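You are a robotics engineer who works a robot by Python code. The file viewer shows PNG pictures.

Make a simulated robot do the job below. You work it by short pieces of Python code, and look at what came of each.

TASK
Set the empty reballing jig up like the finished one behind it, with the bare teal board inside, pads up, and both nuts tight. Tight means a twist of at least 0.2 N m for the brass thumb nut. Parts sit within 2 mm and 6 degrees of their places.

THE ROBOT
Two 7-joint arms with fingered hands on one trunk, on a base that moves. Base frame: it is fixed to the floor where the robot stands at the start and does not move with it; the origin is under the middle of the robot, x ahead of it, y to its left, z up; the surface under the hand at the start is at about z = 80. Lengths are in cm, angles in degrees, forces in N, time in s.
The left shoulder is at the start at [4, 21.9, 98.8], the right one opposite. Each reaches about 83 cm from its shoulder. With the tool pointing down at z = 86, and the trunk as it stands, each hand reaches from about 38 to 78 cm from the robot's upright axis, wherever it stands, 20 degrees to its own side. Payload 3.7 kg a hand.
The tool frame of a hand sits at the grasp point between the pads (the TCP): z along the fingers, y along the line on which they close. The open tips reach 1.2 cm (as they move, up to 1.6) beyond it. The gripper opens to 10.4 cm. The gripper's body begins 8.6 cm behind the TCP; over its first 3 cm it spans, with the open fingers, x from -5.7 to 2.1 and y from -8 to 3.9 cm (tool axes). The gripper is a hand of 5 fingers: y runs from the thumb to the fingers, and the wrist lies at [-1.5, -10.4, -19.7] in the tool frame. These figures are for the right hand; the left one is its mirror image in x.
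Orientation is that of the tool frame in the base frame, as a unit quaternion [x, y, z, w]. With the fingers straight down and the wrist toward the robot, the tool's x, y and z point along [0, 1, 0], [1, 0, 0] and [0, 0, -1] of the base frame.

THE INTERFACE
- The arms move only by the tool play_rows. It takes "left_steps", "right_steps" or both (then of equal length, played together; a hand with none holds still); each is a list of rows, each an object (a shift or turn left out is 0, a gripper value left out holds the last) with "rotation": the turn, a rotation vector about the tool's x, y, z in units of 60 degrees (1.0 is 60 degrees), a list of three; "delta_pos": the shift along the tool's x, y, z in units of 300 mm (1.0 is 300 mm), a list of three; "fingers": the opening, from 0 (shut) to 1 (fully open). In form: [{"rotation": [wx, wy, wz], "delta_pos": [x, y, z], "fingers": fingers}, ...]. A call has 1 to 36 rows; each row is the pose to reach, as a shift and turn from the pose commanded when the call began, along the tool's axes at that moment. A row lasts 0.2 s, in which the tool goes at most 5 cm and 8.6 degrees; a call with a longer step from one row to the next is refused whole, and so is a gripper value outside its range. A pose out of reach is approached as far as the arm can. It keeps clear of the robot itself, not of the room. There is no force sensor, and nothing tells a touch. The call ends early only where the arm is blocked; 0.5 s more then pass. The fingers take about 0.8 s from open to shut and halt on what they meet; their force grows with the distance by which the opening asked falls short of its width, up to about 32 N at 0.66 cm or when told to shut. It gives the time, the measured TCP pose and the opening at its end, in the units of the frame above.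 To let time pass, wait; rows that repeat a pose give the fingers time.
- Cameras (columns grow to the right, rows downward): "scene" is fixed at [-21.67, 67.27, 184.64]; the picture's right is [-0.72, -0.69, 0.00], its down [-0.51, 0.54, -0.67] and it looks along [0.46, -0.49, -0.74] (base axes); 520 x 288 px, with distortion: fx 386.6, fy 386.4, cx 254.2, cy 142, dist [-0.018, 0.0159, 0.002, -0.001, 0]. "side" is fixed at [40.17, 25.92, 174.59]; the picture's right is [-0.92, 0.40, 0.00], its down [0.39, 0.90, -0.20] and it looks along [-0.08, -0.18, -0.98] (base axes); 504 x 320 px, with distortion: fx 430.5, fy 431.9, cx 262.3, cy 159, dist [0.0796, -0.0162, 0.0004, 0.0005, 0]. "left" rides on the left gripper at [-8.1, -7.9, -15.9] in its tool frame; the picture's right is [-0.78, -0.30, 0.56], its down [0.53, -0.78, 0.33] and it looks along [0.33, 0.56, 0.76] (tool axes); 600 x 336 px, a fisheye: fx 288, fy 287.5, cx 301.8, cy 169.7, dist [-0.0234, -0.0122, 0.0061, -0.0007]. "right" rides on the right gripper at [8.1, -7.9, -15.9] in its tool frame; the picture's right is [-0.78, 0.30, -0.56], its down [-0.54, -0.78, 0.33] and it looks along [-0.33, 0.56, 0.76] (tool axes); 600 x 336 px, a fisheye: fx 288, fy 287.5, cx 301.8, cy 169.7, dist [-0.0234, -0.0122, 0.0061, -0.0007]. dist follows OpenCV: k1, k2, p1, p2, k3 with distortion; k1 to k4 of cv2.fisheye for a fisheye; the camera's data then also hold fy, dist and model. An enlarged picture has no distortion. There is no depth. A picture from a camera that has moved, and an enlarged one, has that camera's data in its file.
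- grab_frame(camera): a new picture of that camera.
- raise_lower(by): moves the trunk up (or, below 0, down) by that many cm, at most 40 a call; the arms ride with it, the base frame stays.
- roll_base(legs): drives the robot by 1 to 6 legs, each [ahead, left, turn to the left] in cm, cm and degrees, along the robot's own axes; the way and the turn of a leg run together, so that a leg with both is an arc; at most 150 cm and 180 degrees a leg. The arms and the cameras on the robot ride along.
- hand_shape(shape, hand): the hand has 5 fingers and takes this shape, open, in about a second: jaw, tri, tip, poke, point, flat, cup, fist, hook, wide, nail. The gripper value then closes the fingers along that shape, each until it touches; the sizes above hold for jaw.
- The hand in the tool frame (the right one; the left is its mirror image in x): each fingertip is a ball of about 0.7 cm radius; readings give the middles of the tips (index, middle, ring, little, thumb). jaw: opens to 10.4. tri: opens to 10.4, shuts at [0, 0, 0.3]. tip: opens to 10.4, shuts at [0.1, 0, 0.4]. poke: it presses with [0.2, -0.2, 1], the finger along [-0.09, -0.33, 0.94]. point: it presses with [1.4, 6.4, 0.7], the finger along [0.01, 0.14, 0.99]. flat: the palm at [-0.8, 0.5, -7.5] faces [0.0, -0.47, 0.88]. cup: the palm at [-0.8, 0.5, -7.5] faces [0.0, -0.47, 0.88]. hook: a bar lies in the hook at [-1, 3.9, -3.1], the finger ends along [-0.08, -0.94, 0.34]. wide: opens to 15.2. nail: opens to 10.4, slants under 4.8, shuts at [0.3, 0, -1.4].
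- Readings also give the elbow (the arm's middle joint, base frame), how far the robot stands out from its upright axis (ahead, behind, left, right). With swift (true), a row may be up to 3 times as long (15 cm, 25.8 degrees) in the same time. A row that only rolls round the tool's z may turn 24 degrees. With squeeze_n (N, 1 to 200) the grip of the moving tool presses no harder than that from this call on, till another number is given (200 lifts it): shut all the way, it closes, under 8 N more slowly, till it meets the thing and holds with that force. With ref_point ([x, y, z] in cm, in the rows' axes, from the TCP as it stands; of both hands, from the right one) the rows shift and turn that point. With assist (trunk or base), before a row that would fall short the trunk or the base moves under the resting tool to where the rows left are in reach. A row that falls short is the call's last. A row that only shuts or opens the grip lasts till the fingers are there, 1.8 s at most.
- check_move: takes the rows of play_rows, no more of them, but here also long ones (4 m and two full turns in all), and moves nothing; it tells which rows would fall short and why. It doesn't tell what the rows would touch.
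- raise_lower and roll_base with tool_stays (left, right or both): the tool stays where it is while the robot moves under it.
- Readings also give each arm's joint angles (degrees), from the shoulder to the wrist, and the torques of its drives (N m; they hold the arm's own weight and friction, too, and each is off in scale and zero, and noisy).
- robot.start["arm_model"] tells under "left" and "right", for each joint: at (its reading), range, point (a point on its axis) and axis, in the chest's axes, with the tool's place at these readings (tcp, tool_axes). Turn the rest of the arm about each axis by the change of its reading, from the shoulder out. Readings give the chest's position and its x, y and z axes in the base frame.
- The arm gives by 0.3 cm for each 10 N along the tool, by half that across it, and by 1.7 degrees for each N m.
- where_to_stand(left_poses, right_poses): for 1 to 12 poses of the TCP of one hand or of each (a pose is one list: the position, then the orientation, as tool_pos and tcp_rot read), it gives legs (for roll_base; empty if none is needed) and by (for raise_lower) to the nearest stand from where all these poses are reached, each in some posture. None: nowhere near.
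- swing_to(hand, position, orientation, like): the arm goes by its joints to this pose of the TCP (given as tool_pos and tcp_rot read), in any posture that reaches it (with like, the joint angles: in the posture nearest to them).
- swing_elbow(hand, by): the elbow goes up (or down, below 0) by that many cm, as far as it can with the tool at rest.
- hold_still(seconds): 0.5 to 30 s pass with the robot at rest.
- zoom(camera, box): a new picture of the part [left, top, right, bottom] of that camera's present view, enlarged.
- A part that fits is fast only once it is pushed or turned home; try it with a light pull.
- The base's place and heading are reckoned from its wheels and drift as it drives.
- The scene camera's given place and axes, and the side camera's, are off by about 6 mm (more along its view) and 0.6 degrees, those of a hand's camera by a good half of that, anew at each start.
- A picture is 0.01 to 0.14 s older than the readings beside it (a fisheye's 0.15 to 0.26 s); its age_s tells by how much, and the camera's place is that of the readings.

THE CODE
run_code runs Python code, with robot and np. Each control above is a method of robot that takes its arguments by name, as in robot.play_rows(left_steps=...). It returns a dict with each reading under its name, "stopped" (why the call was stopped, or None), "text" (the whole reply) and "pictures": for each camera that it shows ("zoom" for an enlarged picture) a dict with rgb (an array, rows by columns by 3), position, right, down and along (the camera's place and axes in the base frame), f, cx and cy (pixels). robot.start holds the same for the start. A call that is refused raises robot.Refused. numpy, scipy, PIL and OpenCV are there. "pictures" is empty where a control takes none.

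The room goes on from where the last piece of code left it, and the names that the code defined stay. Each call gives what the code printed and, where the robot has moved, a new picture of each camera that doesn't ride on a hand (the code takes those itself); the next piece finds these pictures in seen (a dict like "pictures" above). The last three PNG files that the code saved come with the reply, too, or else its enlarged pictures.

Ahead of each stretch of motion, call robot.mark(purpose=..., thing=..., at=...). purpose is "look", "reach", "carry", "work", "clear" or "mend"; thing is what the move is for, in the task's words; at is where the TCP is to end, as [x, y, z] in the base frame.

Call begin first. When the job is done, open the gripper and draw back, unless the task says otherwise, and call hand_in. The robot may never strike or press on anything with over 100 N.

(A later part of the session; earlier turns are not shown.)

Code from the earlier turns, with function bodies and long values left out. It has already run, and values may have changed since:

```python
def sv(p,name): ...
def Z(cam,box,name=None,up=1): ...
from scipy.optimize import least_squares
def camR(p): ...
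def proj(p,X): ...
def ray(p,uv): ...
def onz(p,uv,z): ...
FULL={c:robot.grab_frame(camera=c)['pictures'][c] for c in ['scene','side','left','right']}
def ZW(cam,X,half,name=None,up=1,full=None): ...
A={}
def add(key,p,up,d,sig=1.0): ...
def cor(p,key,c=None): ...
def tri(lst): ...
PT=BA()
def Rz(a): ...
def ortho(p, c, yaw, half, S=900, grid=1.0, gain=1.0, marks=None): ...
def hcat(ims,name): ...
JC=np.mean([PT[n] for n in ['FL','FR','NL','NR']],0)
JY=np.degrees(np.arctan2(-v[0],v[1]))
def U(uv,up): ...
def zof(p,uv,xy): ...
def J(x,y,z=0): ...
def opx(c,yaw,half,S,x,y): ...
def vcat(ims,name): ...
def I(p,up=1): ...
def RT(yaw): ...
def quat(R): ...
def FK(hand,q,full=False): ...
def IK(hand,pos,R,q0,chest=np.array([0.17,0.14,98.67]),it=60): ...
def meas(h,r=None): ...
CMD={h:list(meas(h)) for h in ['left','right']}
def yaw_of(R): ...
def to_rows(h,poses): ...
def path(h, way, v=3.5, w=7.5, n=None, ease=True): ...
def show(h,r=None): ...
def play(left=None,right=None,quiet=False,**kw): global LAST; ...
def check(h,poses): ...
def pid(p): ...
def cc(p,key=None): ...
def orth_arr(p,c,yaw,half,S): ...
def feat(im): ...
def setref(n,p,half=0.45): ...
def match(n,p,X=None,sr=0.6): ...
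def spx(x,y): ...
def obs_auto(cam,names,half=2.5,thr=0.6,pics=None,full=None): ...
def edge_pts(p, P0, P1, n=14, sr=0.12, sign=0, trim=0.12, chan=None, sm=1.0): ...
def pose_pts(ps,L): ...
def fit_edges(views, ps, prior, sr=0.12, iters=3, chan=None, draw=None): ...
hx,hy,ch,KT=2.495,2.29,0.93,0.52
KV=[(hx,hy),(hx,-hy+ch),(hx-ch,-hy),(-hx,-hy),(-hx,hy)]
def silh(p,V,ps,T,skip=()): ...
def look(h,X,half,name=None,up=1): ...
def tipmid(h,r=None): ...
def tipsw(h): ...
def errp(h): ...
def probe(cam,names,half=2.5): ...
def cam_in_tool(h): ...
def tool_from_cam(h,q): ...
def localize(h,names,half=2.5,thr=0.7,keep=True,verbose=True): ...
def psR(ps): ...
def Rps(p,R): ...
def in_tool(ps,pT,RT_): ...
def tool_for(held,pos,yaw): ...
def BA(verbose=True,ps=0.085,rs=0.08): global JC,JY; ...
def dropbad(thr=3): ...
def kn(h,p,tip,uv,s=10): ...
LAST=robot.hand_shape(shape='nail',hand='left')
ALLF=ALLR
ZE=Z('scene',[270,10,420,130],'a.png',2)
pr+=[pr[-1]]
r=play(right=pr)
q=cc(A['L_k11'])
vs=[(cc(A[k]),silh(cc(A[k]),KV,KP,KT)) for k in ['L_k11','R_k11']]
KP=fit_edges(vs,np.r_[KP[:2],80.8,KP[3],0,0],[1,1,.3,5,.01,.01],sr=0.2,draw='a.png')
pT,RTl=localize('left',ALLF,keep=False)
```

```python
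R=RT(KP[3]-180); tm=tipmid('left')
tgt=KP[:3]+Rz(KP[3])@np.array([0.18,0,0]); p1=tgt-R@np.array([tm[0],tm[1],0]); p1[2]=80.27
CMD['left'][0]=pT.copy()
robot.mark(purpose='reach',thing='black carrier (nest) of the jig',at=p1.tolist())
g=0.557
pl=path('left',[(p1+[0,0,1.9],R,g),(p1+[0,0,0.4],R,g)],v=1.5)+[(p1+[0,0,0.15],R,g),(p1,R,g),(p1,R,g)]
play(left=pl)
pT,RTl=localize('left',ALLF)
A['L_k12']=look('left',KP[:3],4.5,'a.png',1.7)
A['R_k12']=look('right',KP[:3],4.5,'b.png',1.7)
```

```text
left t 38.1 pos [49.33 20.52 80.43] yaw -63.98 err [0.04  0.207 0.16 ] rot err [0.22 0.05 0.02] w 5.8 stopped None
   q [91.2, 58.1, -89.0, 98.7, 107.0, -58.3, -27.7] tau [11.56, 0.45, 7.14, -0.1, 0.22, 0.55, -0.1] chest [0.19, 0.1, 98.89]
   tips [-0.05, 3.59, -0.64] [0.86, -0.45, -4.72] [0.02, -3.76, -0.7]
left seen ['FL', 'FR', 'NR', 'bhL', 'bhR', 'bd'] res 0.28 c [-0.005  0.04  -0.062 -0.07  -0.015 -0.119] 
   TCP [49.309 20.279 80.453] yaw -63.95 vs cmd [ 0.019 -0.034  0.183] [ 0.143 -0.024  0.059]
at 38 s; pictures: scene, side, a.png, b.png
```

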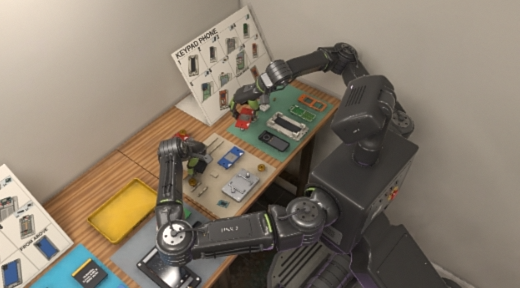

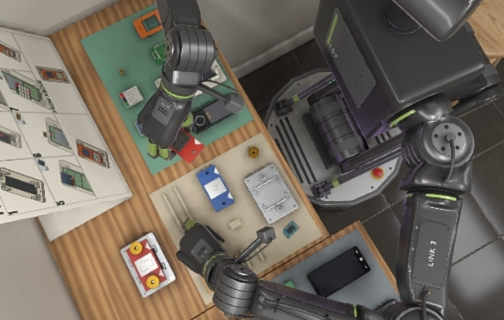

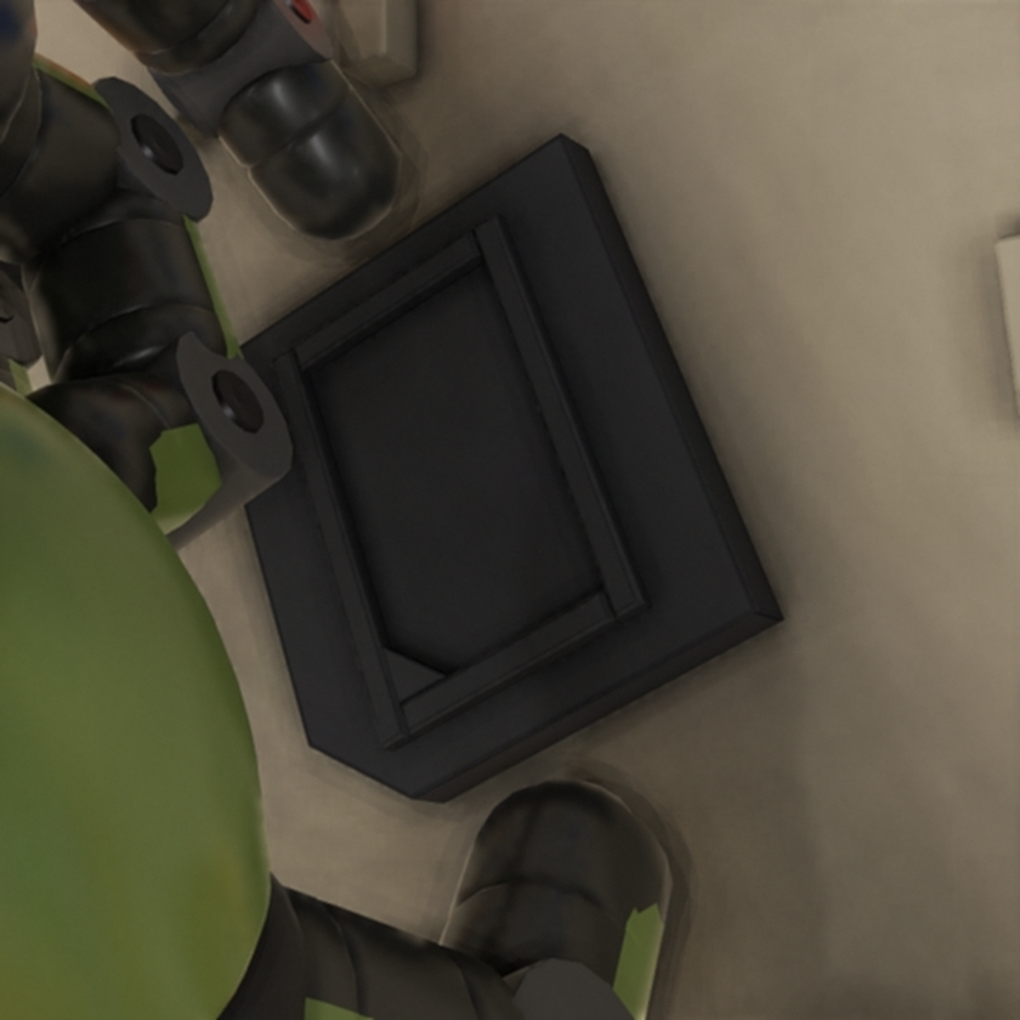

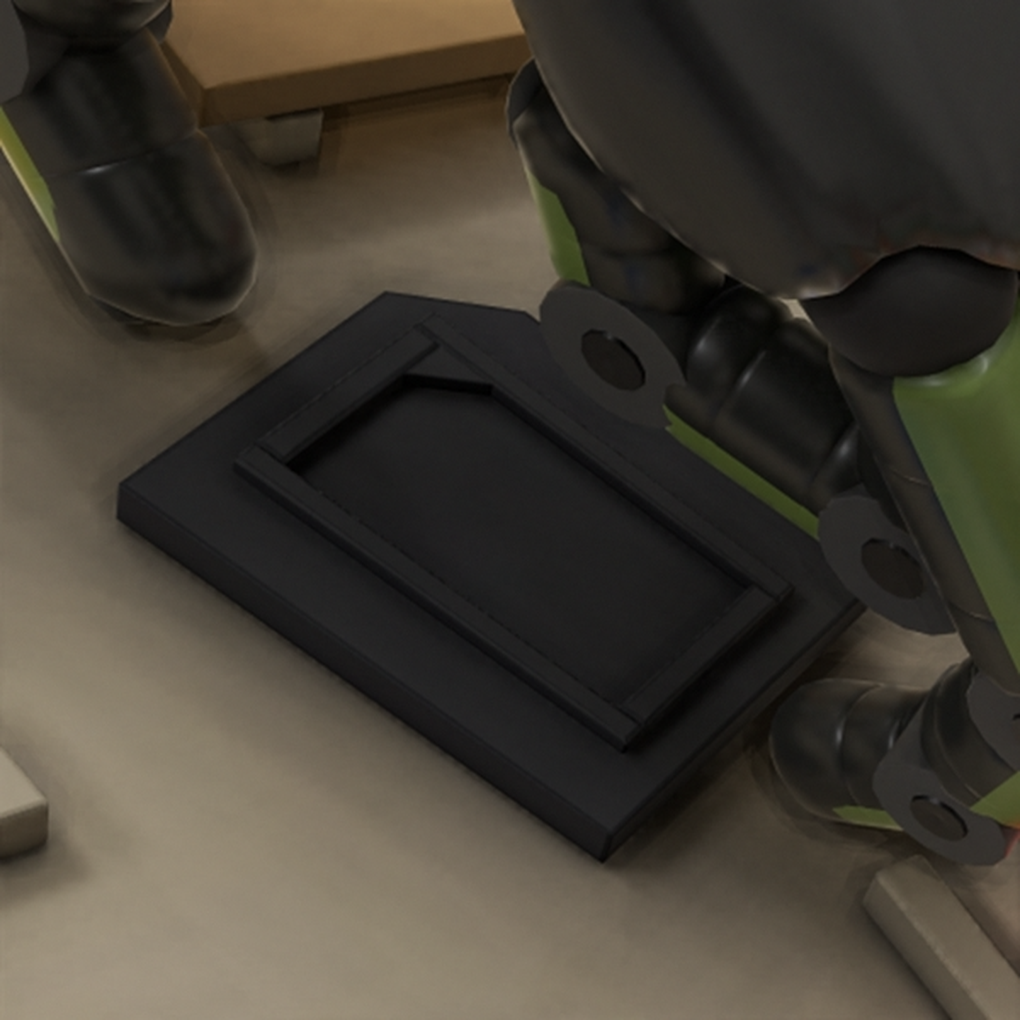

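```python
p0,R=CMD['left']
play(left=[(p0-[0,0,0.15],R,0.0),(p0-[0,0,0.15],R,0.0),(p0-[0,0,0.15],R,0.0)],squeeze_n=5)
pT,RTl=localize('left',ALLF)
A['L_k13']=look('left',KP[:3],4.5,'a.png',1.7)
A['R_k13']=look('right',KP[:3],4.5,'b.png',1.7)
q=cc(A['L_k13']); k13=fit_edges([(q,silh(q,KV,KP,KT,skip=(1,)))],KP,[1,1,.3,5,2,2],sr=0.3)
```

```text
left t 39.2 pos [49.44 20.41 80.11] yaw -63.98 err [ 0.15   0.097 -0.01 ] rot err [0.22 0.05 0.02] w 4.19 stopped None
   q [90.9, 58.1, -89.1, 98.7, 106.9, -58.2, -27.9] tau [12.3, -0.22, 7.51, 0.09, 0.27, 0.69, 0.01] chest [0.21, 0.11, 98.88]
   tips [-0.12, 2.81, -1.38] [0.83, -0.38, -4.87] [-0.13, -2.94, -1.53]
left seen ['FL', 'FR', 'NR', 'bhL', 'bhR', 'bd'] res 0.37 c [-0.019  0.022 -0.03   0.003 -0.007 -0.033] 
   TCP [49.35  20.353 80.17 ] yaw -63.93 vs cmd [0.059 0.04  0.05 ] [0.096 0.003 0.081]
fit [ 49.242  20.275  80.854 115.791  -0.014  -0.32 ] n 49 med res mm 0.04
at 39 s; pictures: scene, side, a.png, b.png
```

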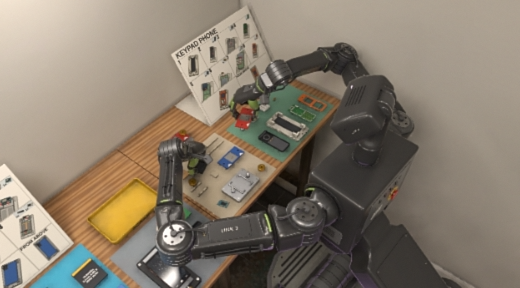

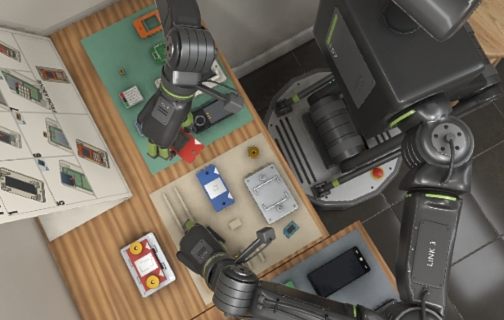

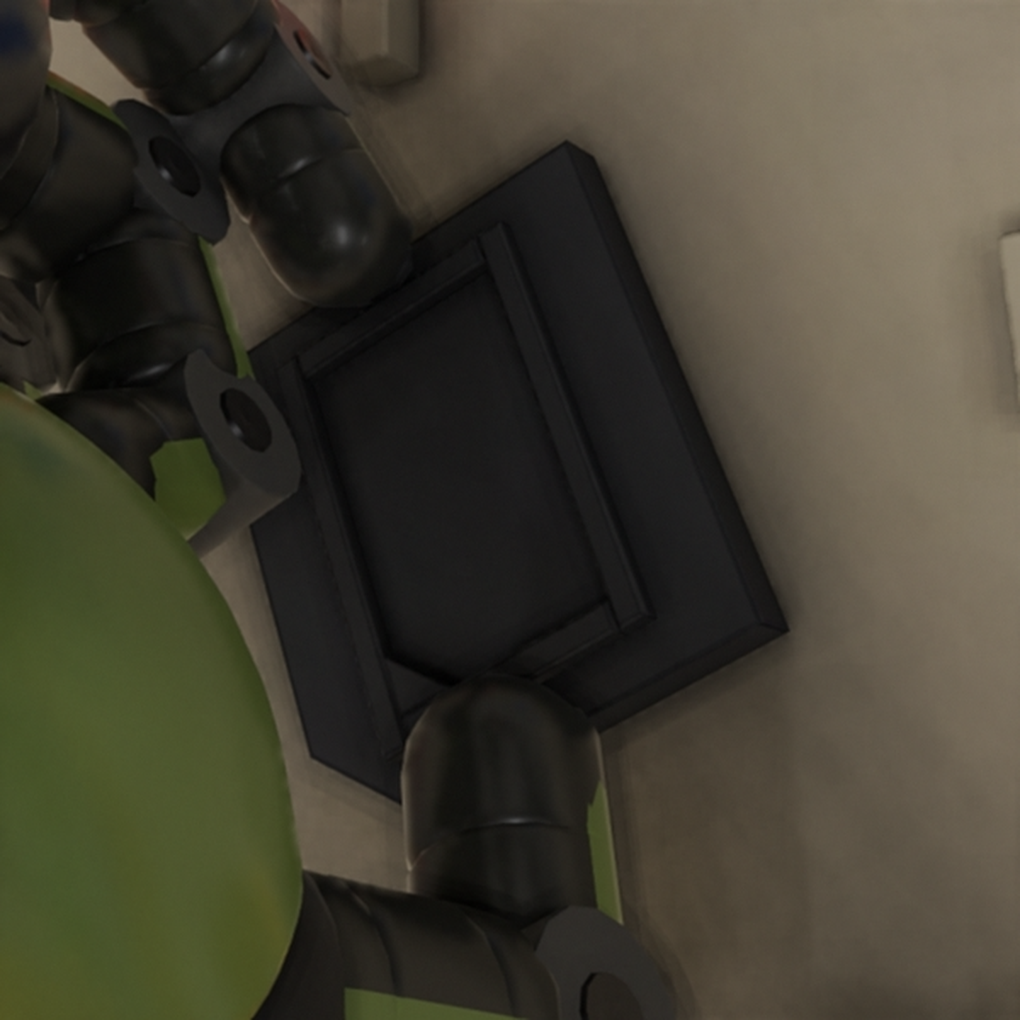

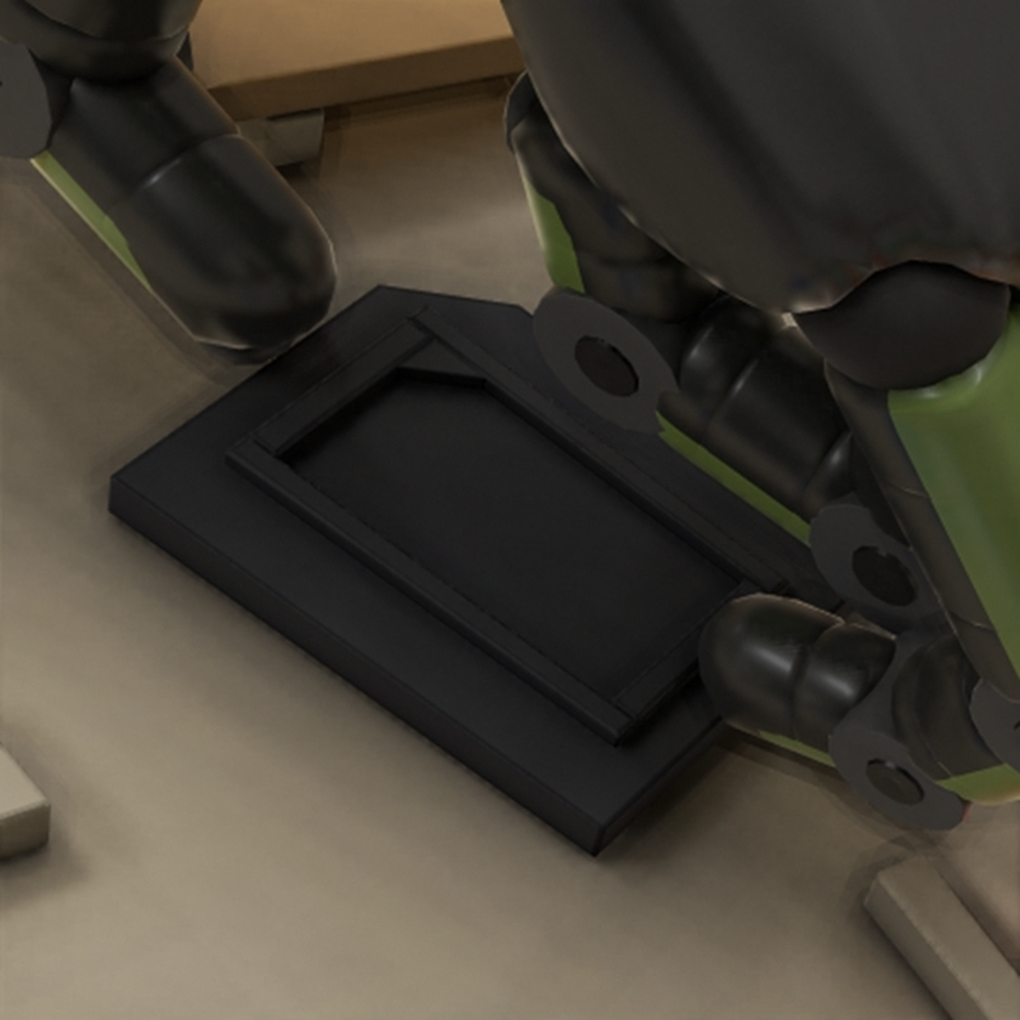

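```python
p0,R=CMD['left']
robot.mark(purpose='mend',thing='black carrier (nest) of the jig',at=(p0-[0,0,0.4]).tolist())
play(left=[(p0,R,0.455),(p0-[0,0,0.2],R,0.455),(p0-[0,0,0.38],R,0.455),(p0-[0,0,0.38],R,0.455)])
pT,RTl=localize('left',ALLF)
A['R_k14']=look('right',KP[:3],4.5,'a.png',1.7)
A['L_k14']=look('left',KP[:3],4.5,'b.png',1.7)
```

```text
left t 41.1 pos [49.28 20.43 79.72] yaw -63.99 err [-0.01   0.117 -0.02 ] rot err [0.31 0.19 0.02] w 4.68 stopped None
   q [90.5, 58.1, -89.2, 98.8, 106.6, -57.8, -27.9] tau [11.88, 0.09, 7.67, -0.12, 0.35, 0.67, -0.05] chest [0.2, 0.11, 98.88]
   tips [-0.04, 2.97, -1.39] [0.84, -0.4, -4.68] [-0.05, -3.11, -1.53]
left seen ['FL', 'FR', 'NR', 'bhL', 'bhR', 'bd'] res 0.18 c [ 0.015 -0.035  0.015  0.     0.012 -0.011] 
   TCP [49.297 20.314 79.795] yaw -63.97 vs cmd [0.006 0.001 0.055] [0.17  0.034 0.038]
at 41 s; pictures: scene, side, a.png, b.png
```

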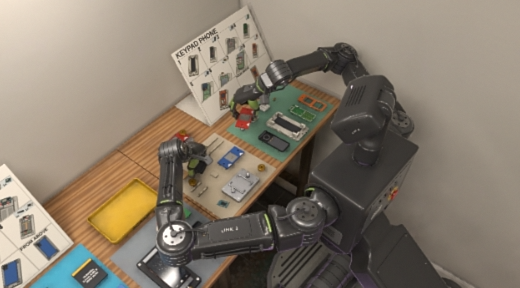

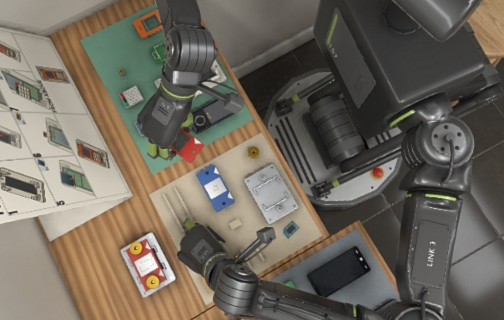

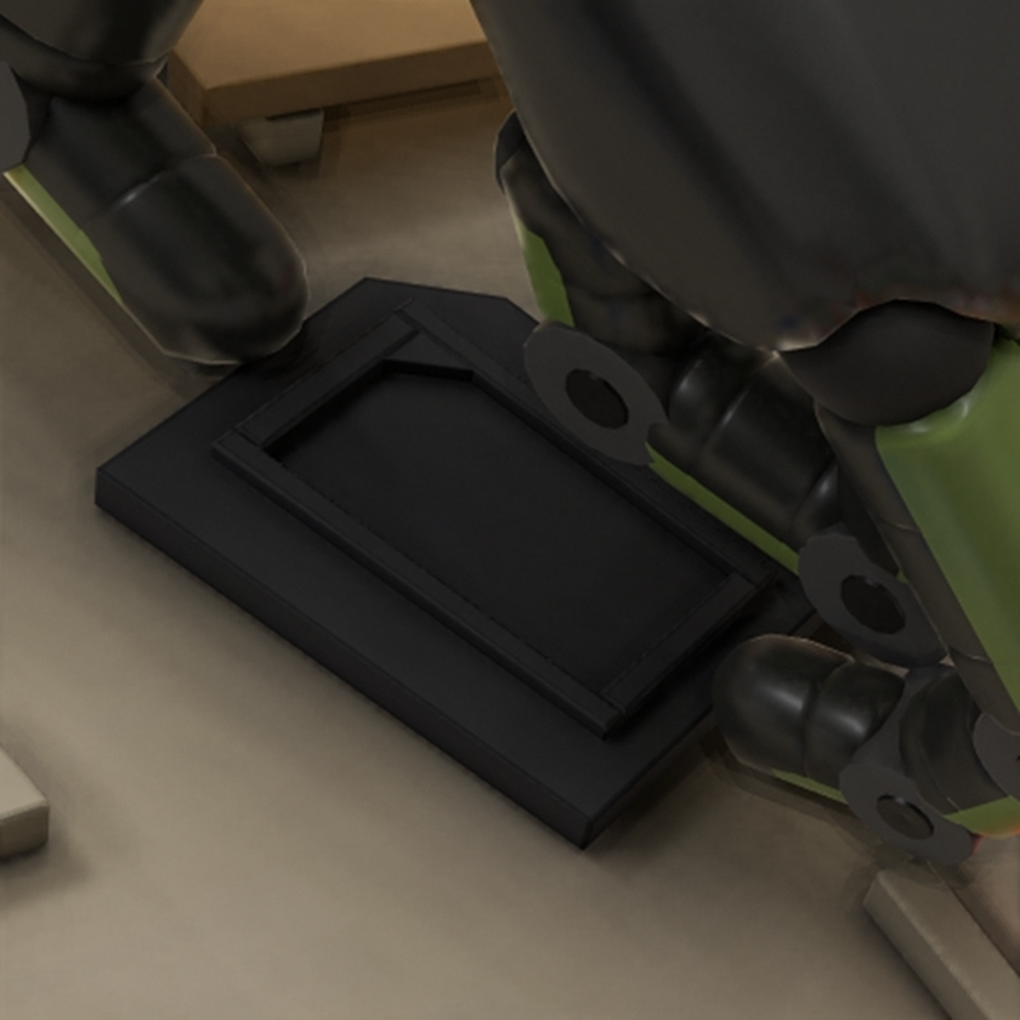

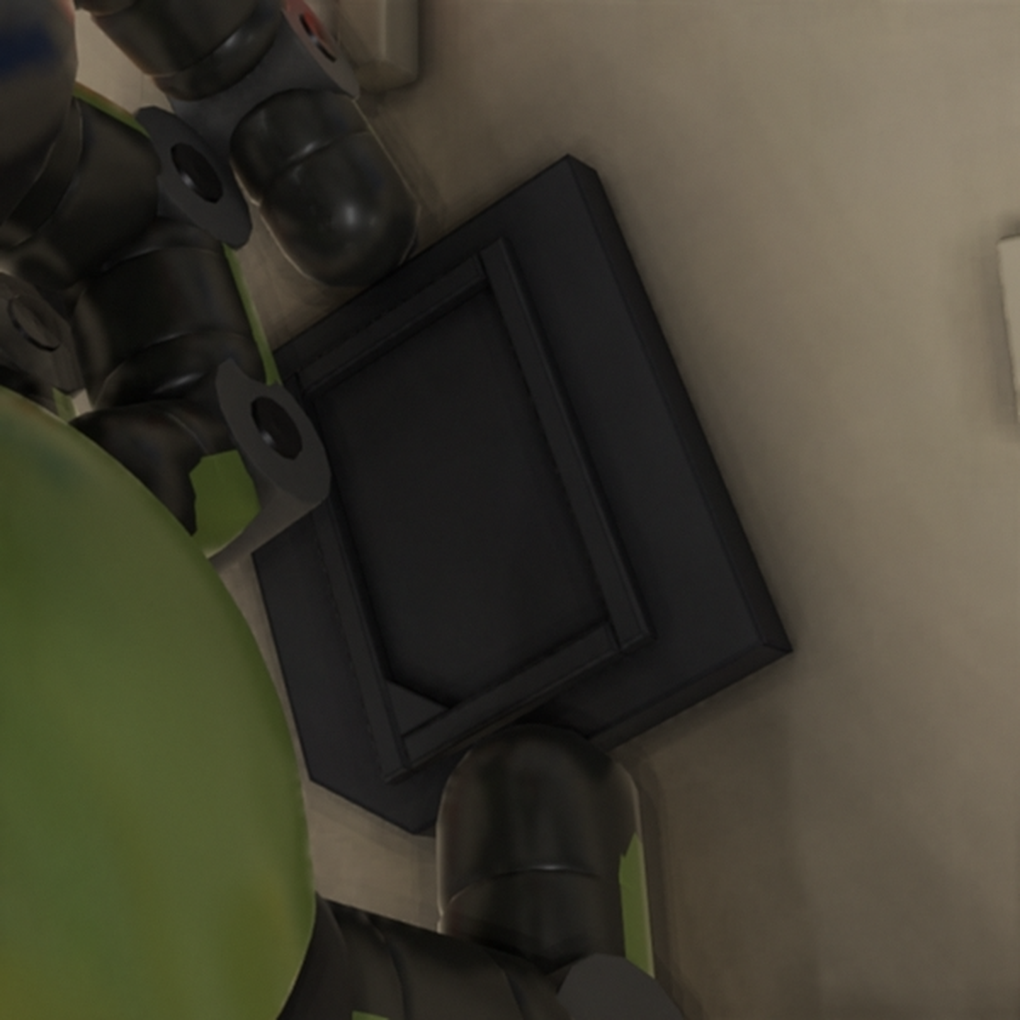

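```python
p0,R=CMD['left']
robot.mark(purpose='reach',thing='black carrier (nest) of the jig',at=p0.tolist())
play(left=[(p0,R,0.0)],squeeze_n=5)
robot.mark(purpose='carry',thing='black carrier (nest) into the jig base',at=(p0+[0,0,1.6]).tolist())
play(left=[(p0+[0,0,z],R,0.0) for z in (0.4,1.1,1.6,1.6)])
pT,RTl=localize('left',ALLF)
A['R_k15']=look('right',KP[:3]+[0,0,1],4.5,'a.png',1.7)
A['L_k15']=look('left',KP[:3]+[0,0,1],4.5,'b.png',1.7)
```

```text
left t 41.9 pos [49.25 20.47 79.76] yaw -63.98 err [-0.04   0.157  0.02 ] rot err [0.22 0.05 0.02] w 4.38 stopped None
   q [90.5, 58.2, -89.2, 98.8, 106.7, -57.8, -28.0] tau [11.24, 0.07, 7.01, 0.4, 0.22, 0.68, -0.06] chest [0.18, 0.11, 98.89]
   tips [-0.07, 2.95, -1.4] [0.78, -0.44, -4.95] [-0.21, -2.96, -1.49]
left t 42.9 pos [49.34 20.4  81.41] yaw -63.98 err [0.05  0.087 0.07 ] rot err [0.22 0.05 0.02] w 4.35 stopped None
   q [91.9, 58.2, -88.0, 98.6, 107.4, -59.9, -27.4] tau [12.81, -0.25, 8.0, -0.25, 0.34, 0.65, 0.02] chest [0.21, 0.1, 98.88]
   tips [-0.07, 2.95, -1.4] [0.83, -0.3, -5.62] [-0.07, -2.95, -1.42]
left seen ['FL', 'FR', 'NR', 'bhL', 'bhR', 'bd'] res 0.31 c [ 0.173 -0.019  0.055  0.014 -0.001 -0.046] 
   TCP [49.288 20.428 81.294] yaw -63.99 vs cmd [-0.002  0.115 -0.046] [0.124 0.037 0.023]
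at 43 s; pictures: scene, side, a.png, b.png
```

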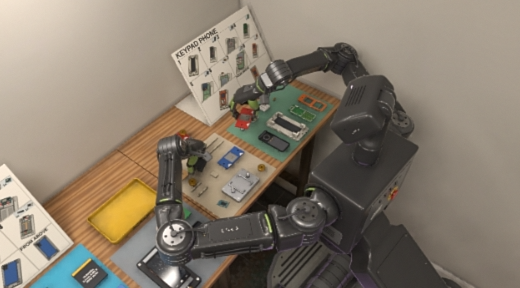

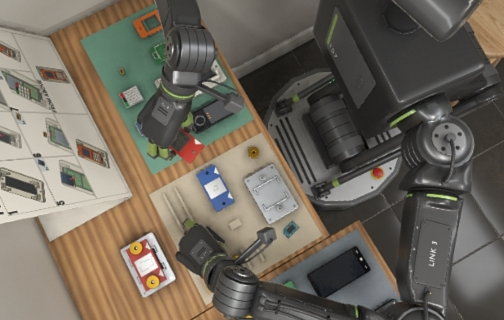

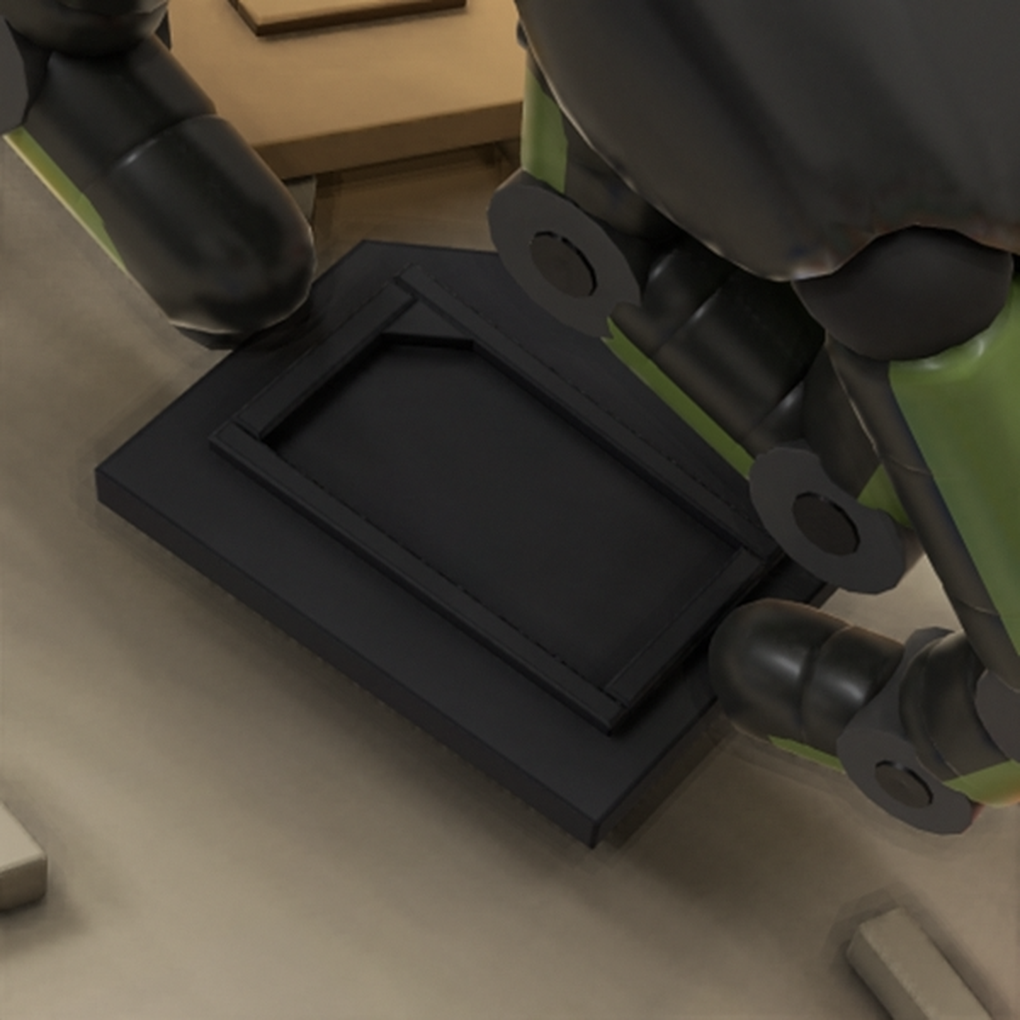

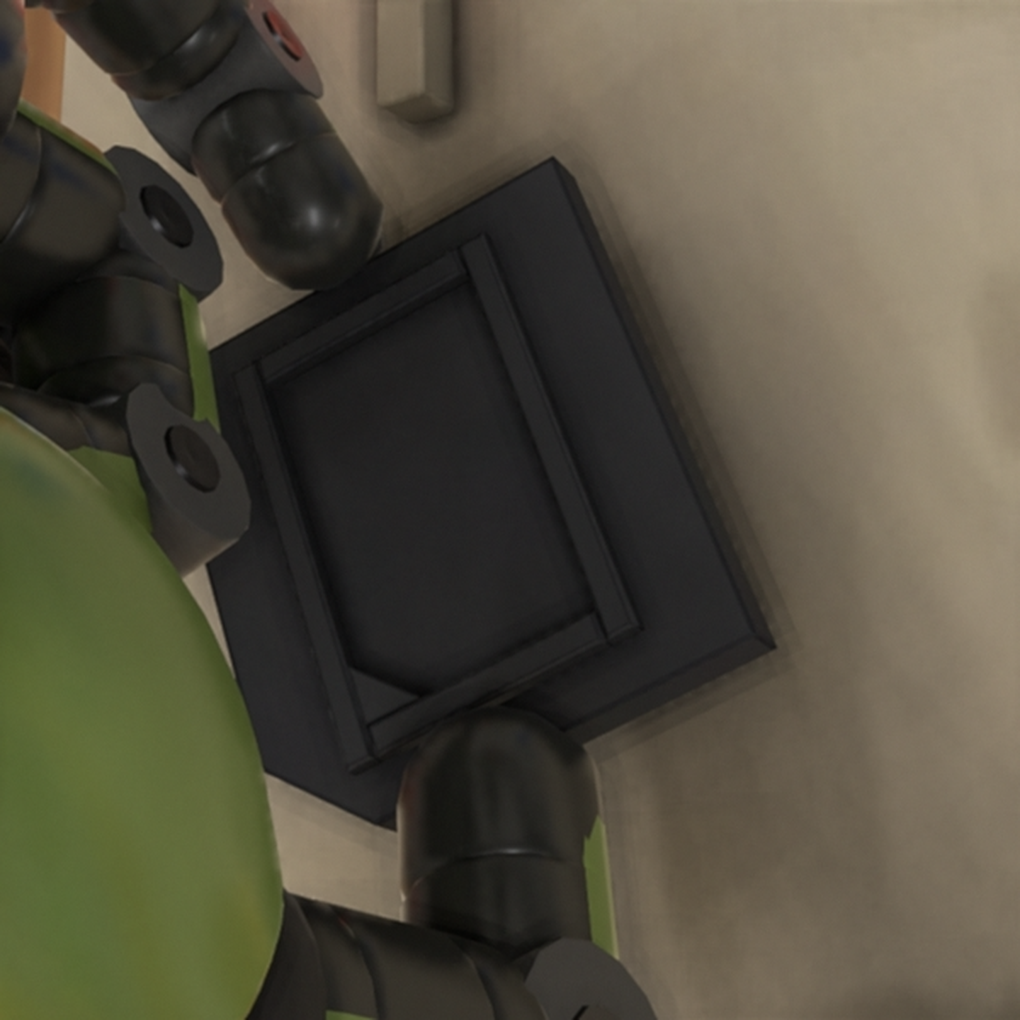

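```python
def init_pose(obs,ps):
    s=least_squares(lambda v:np.concatenate([proj(p,pose_pts(v,[L]))[0]-uv for p,L,uv in obs]),ps); print('init',s.x,np.abs(s.fun).max()); return s.x
ql,qr=cc(A['L_k15']),cc(A['R_k15'])
ps=init_pose([(ql,(-hx,hy,0),U((554,157),1.7)),(ql,(hx,hy,-KT),U((775,647),1.7)),(qr,(hx,hy,0),U((97,469),1.7)),(qr,(-hx,hy,-KT),U((594,847),1.7)),(qr,(hx,-hy+ch,0),U((362,240),1.7))],np.r_[KP[:2],82.2,KP[3],0,0])
k15=fit_edges([(ql,silh(ql,KV,ps,KT,skip=())),(qr,silh(qr,KV,ps,KT,skip=(2,)))],ps,[1,1,1,5,10,10],sr=0.1,draw='a.png')
HELD=in_tool(k15,pT,RTl); print(HELD)
```

```text
init [ 49.182  20.383  81.949 116.819  -7.86    0.324] 6.1554465680089265
fit [ 49.138  20.349  82.017 116.465  -8.045   0.993] n 95 med res mm 0.04
(array([-0.17 ,  0.004, -0.724]), array([[-0.007, -0.99 , -0.14 ],
       [-1.   ,  0.009, -0.018],
       [ 0.02 ,  0.14 , -0.99 ]]))
at 43 s; pictures: a.png
```

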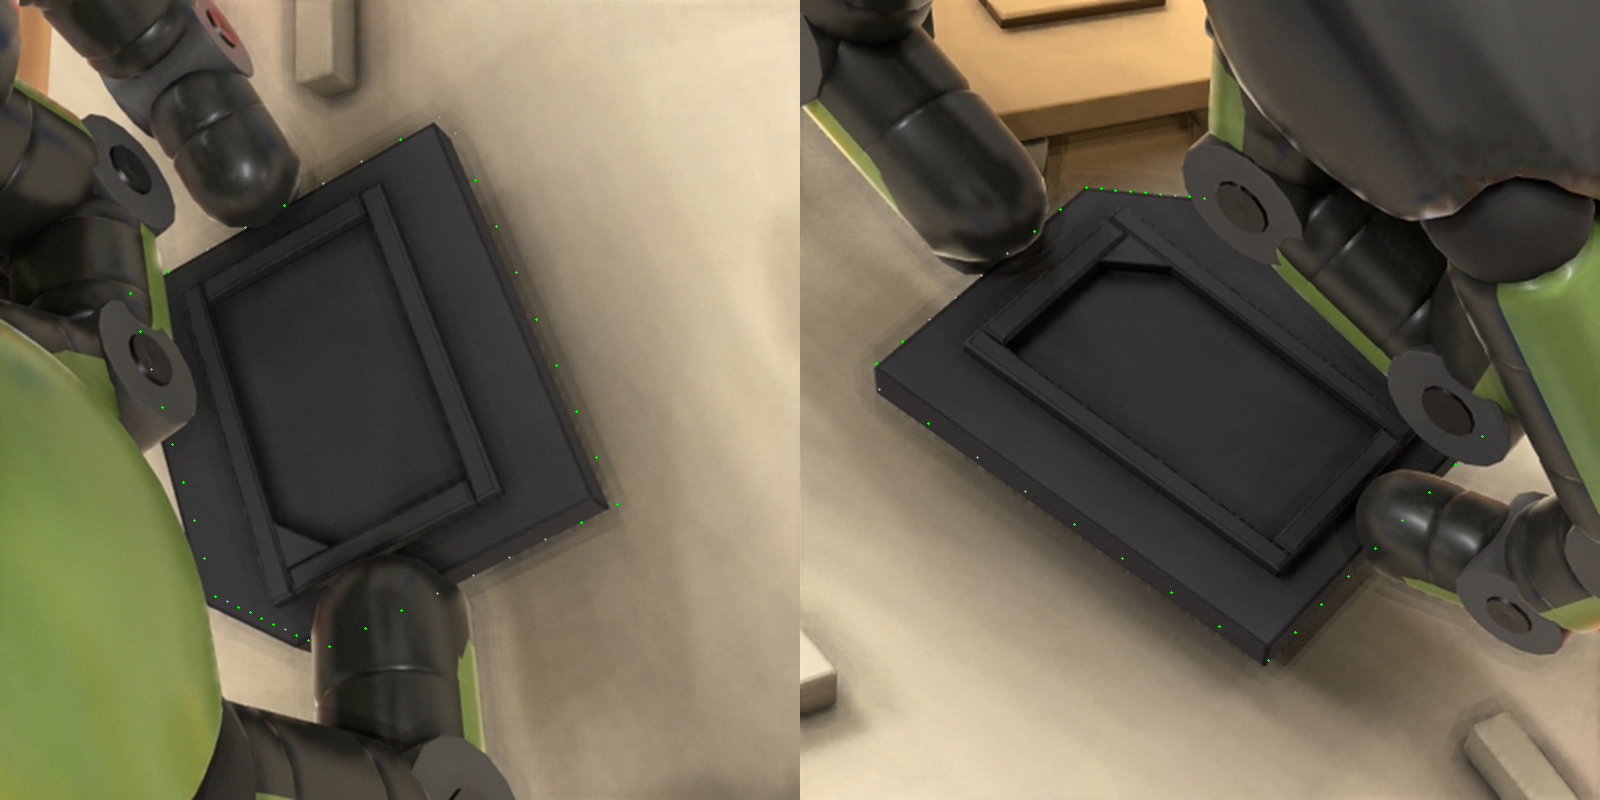

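```python
localize('right',ALLF)
qr=cc(A['R_k15'])
kl=fit_edges([(ql,silh(ql,KV,k15,KT,skip=()))],k15,[1,1,1,5,10,10],sr=0.15)
kr=fit_edges([(qr,silh(qr,KV,k15,KT,skip=(2,)))],k15,[1,1,1,5,10,10],sr=0.15)
k15=fit_edges([(ql,silh(ql,KV,k15,KT,skip=())),(qr,silh(qr,KV,k15,KT,skip=(2,)))],k15,[1,1,1,5,10,10],sr=0.15,draw='a.png')
print(A['L_k15']['age_s'],A['R_k15']['age_s'])
th=tipsw('left')
look('right',th[1]-[0,0,0.6],1.3,'b.png',1.5); look('scene',KP[:3]+[0,0,1],4,'c.png',2);
```

```text
right seen ['FL', 'FR', 'NL', 'NR', 'bhL', 'bhR', 'bd', 'ftL', 'ftR', 'fNR'] res 0.24 c [ 0.06  -0.05  -0.079 -0.102 -0.046 -0.023] 
   TCP [46.448  0.541 92.035] yaw 28.71 vs cmd [-0.052  0.041  0.035] [ 0.065 -0.725 -0.287]
fit [ 49.102  20.439  82.253 116.959  -7.97   -0.918] n 65 med res mm 0.05
fit [ 48.995  20.179  82.456 115.148  -9.712   2.473] n 50 med res mm 0.03
fit [ 49.167  20.402  82.109 116.725  -9.18    0.271] n 100 med res mm 0.09
0.18 0.25
at 43 s; pictures: a.png, b.png, c.png
```

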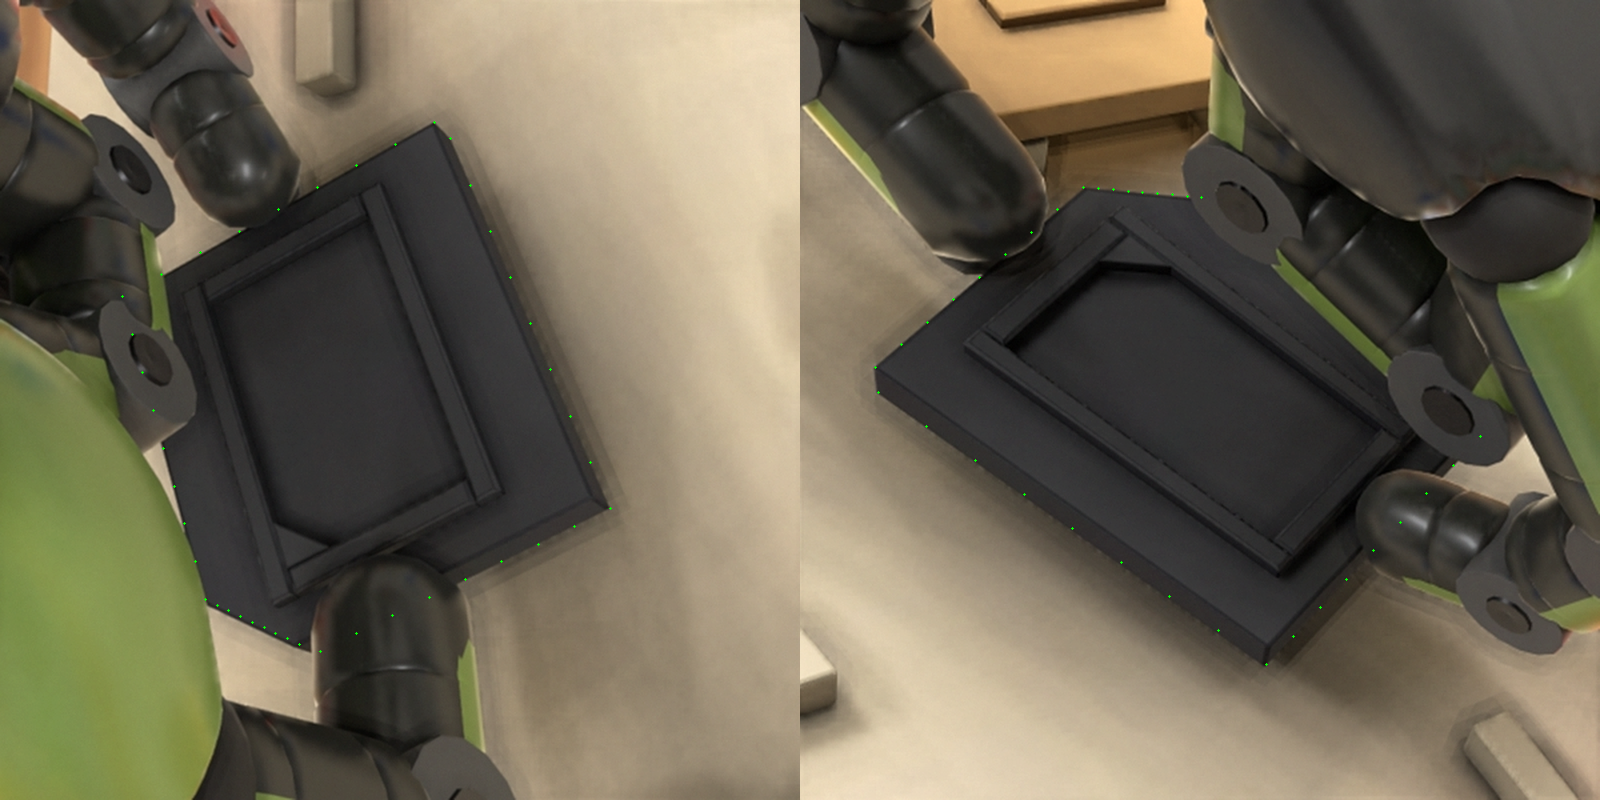

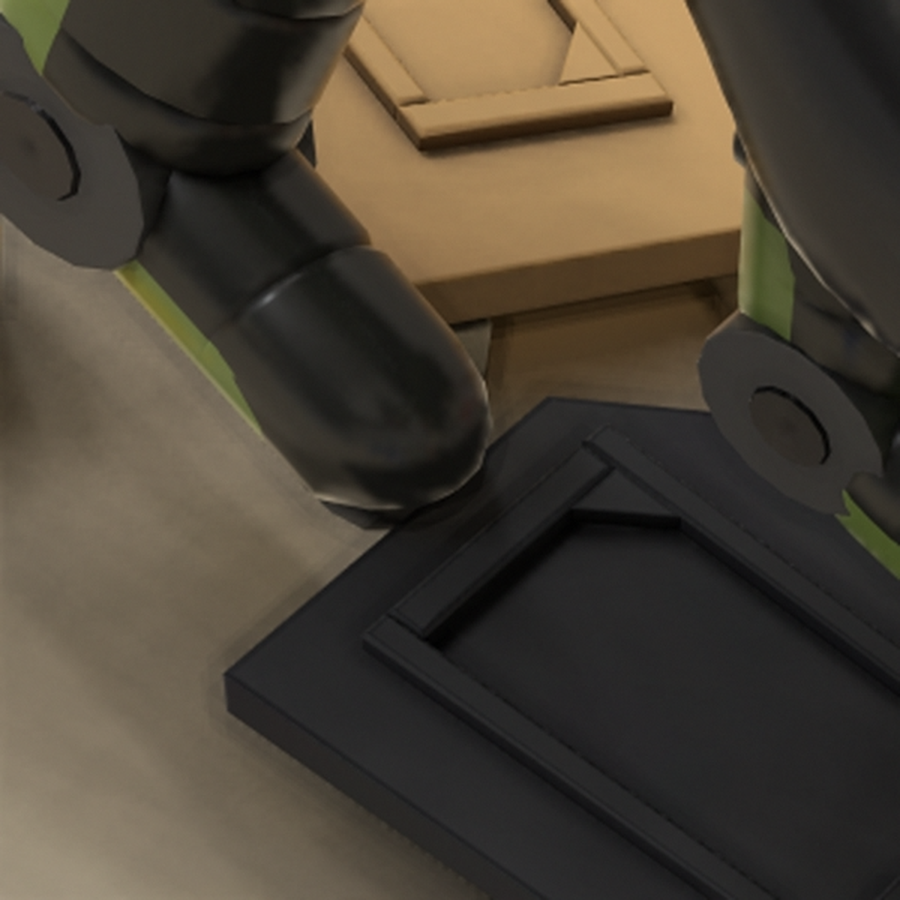

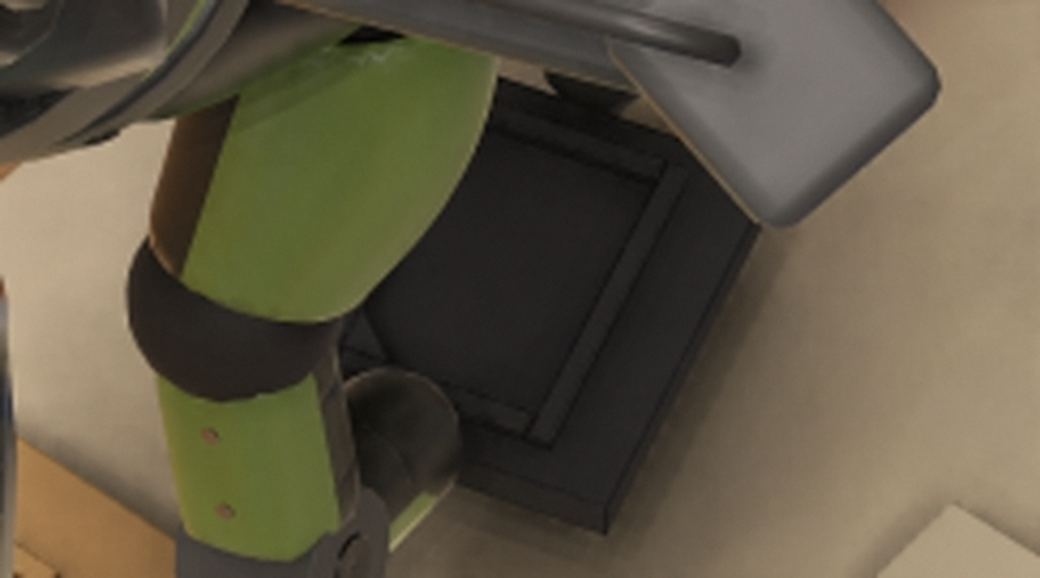

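```python
HELD=in_tool(k15,pT,RTl); print(HELD)
ZB=JC[2]-0.03
Rh=RT(-180+JY-0.5)
ph=np.array([JC[0],JC[1],ZB+KT+1.15])-Rh@HELD[0]; print(ph)
p0,R=CMD['left']
robot.mark(purpose='carry',thing='black carrier (nest) into the jig base',at=ph.tolist())
pl=path('left',[([48.3,20.2,83.6],RT(-72),0),([41,18,85.3],RT(-130),0),(ph+[0.8,0.1,2.0],RT(-169),0),(ph,Rh,0)],v=2.0,w=6.5)
pl+=[pl[-1]]; print(len(pl)); play(left=pl)
pT,RTl=localize('left',ALLF); localize('right',ALLF)
A['L_k16']=look('left',JC+[0,0,1],5.5,'a.png',1.7)
A['R_k16']=look('right',JC+[0,0,1],5.5,'b.png',1.7)
A['C_k16']=look('scene',JC+[0,0,1],5.5,'c.png',2)
```

```text
(array([-0.12 , -0.031, -0.816]), array([[-0.012, -0.987, -0.159],
       [-1.   ,  0.013, -0.005],
       [ 0.007,  0.159, -0.987]]))
[33.142 16.126 82.533]
20
left t 47.2 pos [33.05 16.21 82.65] yaw -174.25 err [-0.092  0.084  0.117] rot err [ 0.22  0.42 -0.19] w 4.35 stopped None
   q [89.0, 40.6, -82.5, 105.3, 127.6, -107.3, -101.4] tau [13.12, 0.19, 6.53, -0.42, 0.82, -0.26, -0.04] chest [0.21, 0.03, 99.16]
   tips [-0.07, 2.95, -1.4] [0.75, -0.24, -5.69] [-0.07, -2.95, -1.42]
left seen ['FL', 'NL'] res 0.78 c [0.07  0.055 0.166 0.068 0.028 0.101] 
   TCP [32.983 16.158 82.613] yaw -174.07 vs cmd [-0.159  0.032  0.08 ] [ 0.231  0.503 -0.013]
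right seen ['FR', 'NR', 'bhL', 'bhR', 'ftL', 'ftR', 'fNL', 'fNR'] res 0.26 c [ 0.035 -0.036 -0.064 -0.192 -0.078 -0.068] 
   TCP [46.452  0.521 91.99 ] yaw 28.72 vs cmd [-0.048  0.021 -0.01 ] [ 0.167 -0.785 -0.281]
at 47 s; pictures: scene, side, a.png, b.png, c.png
```

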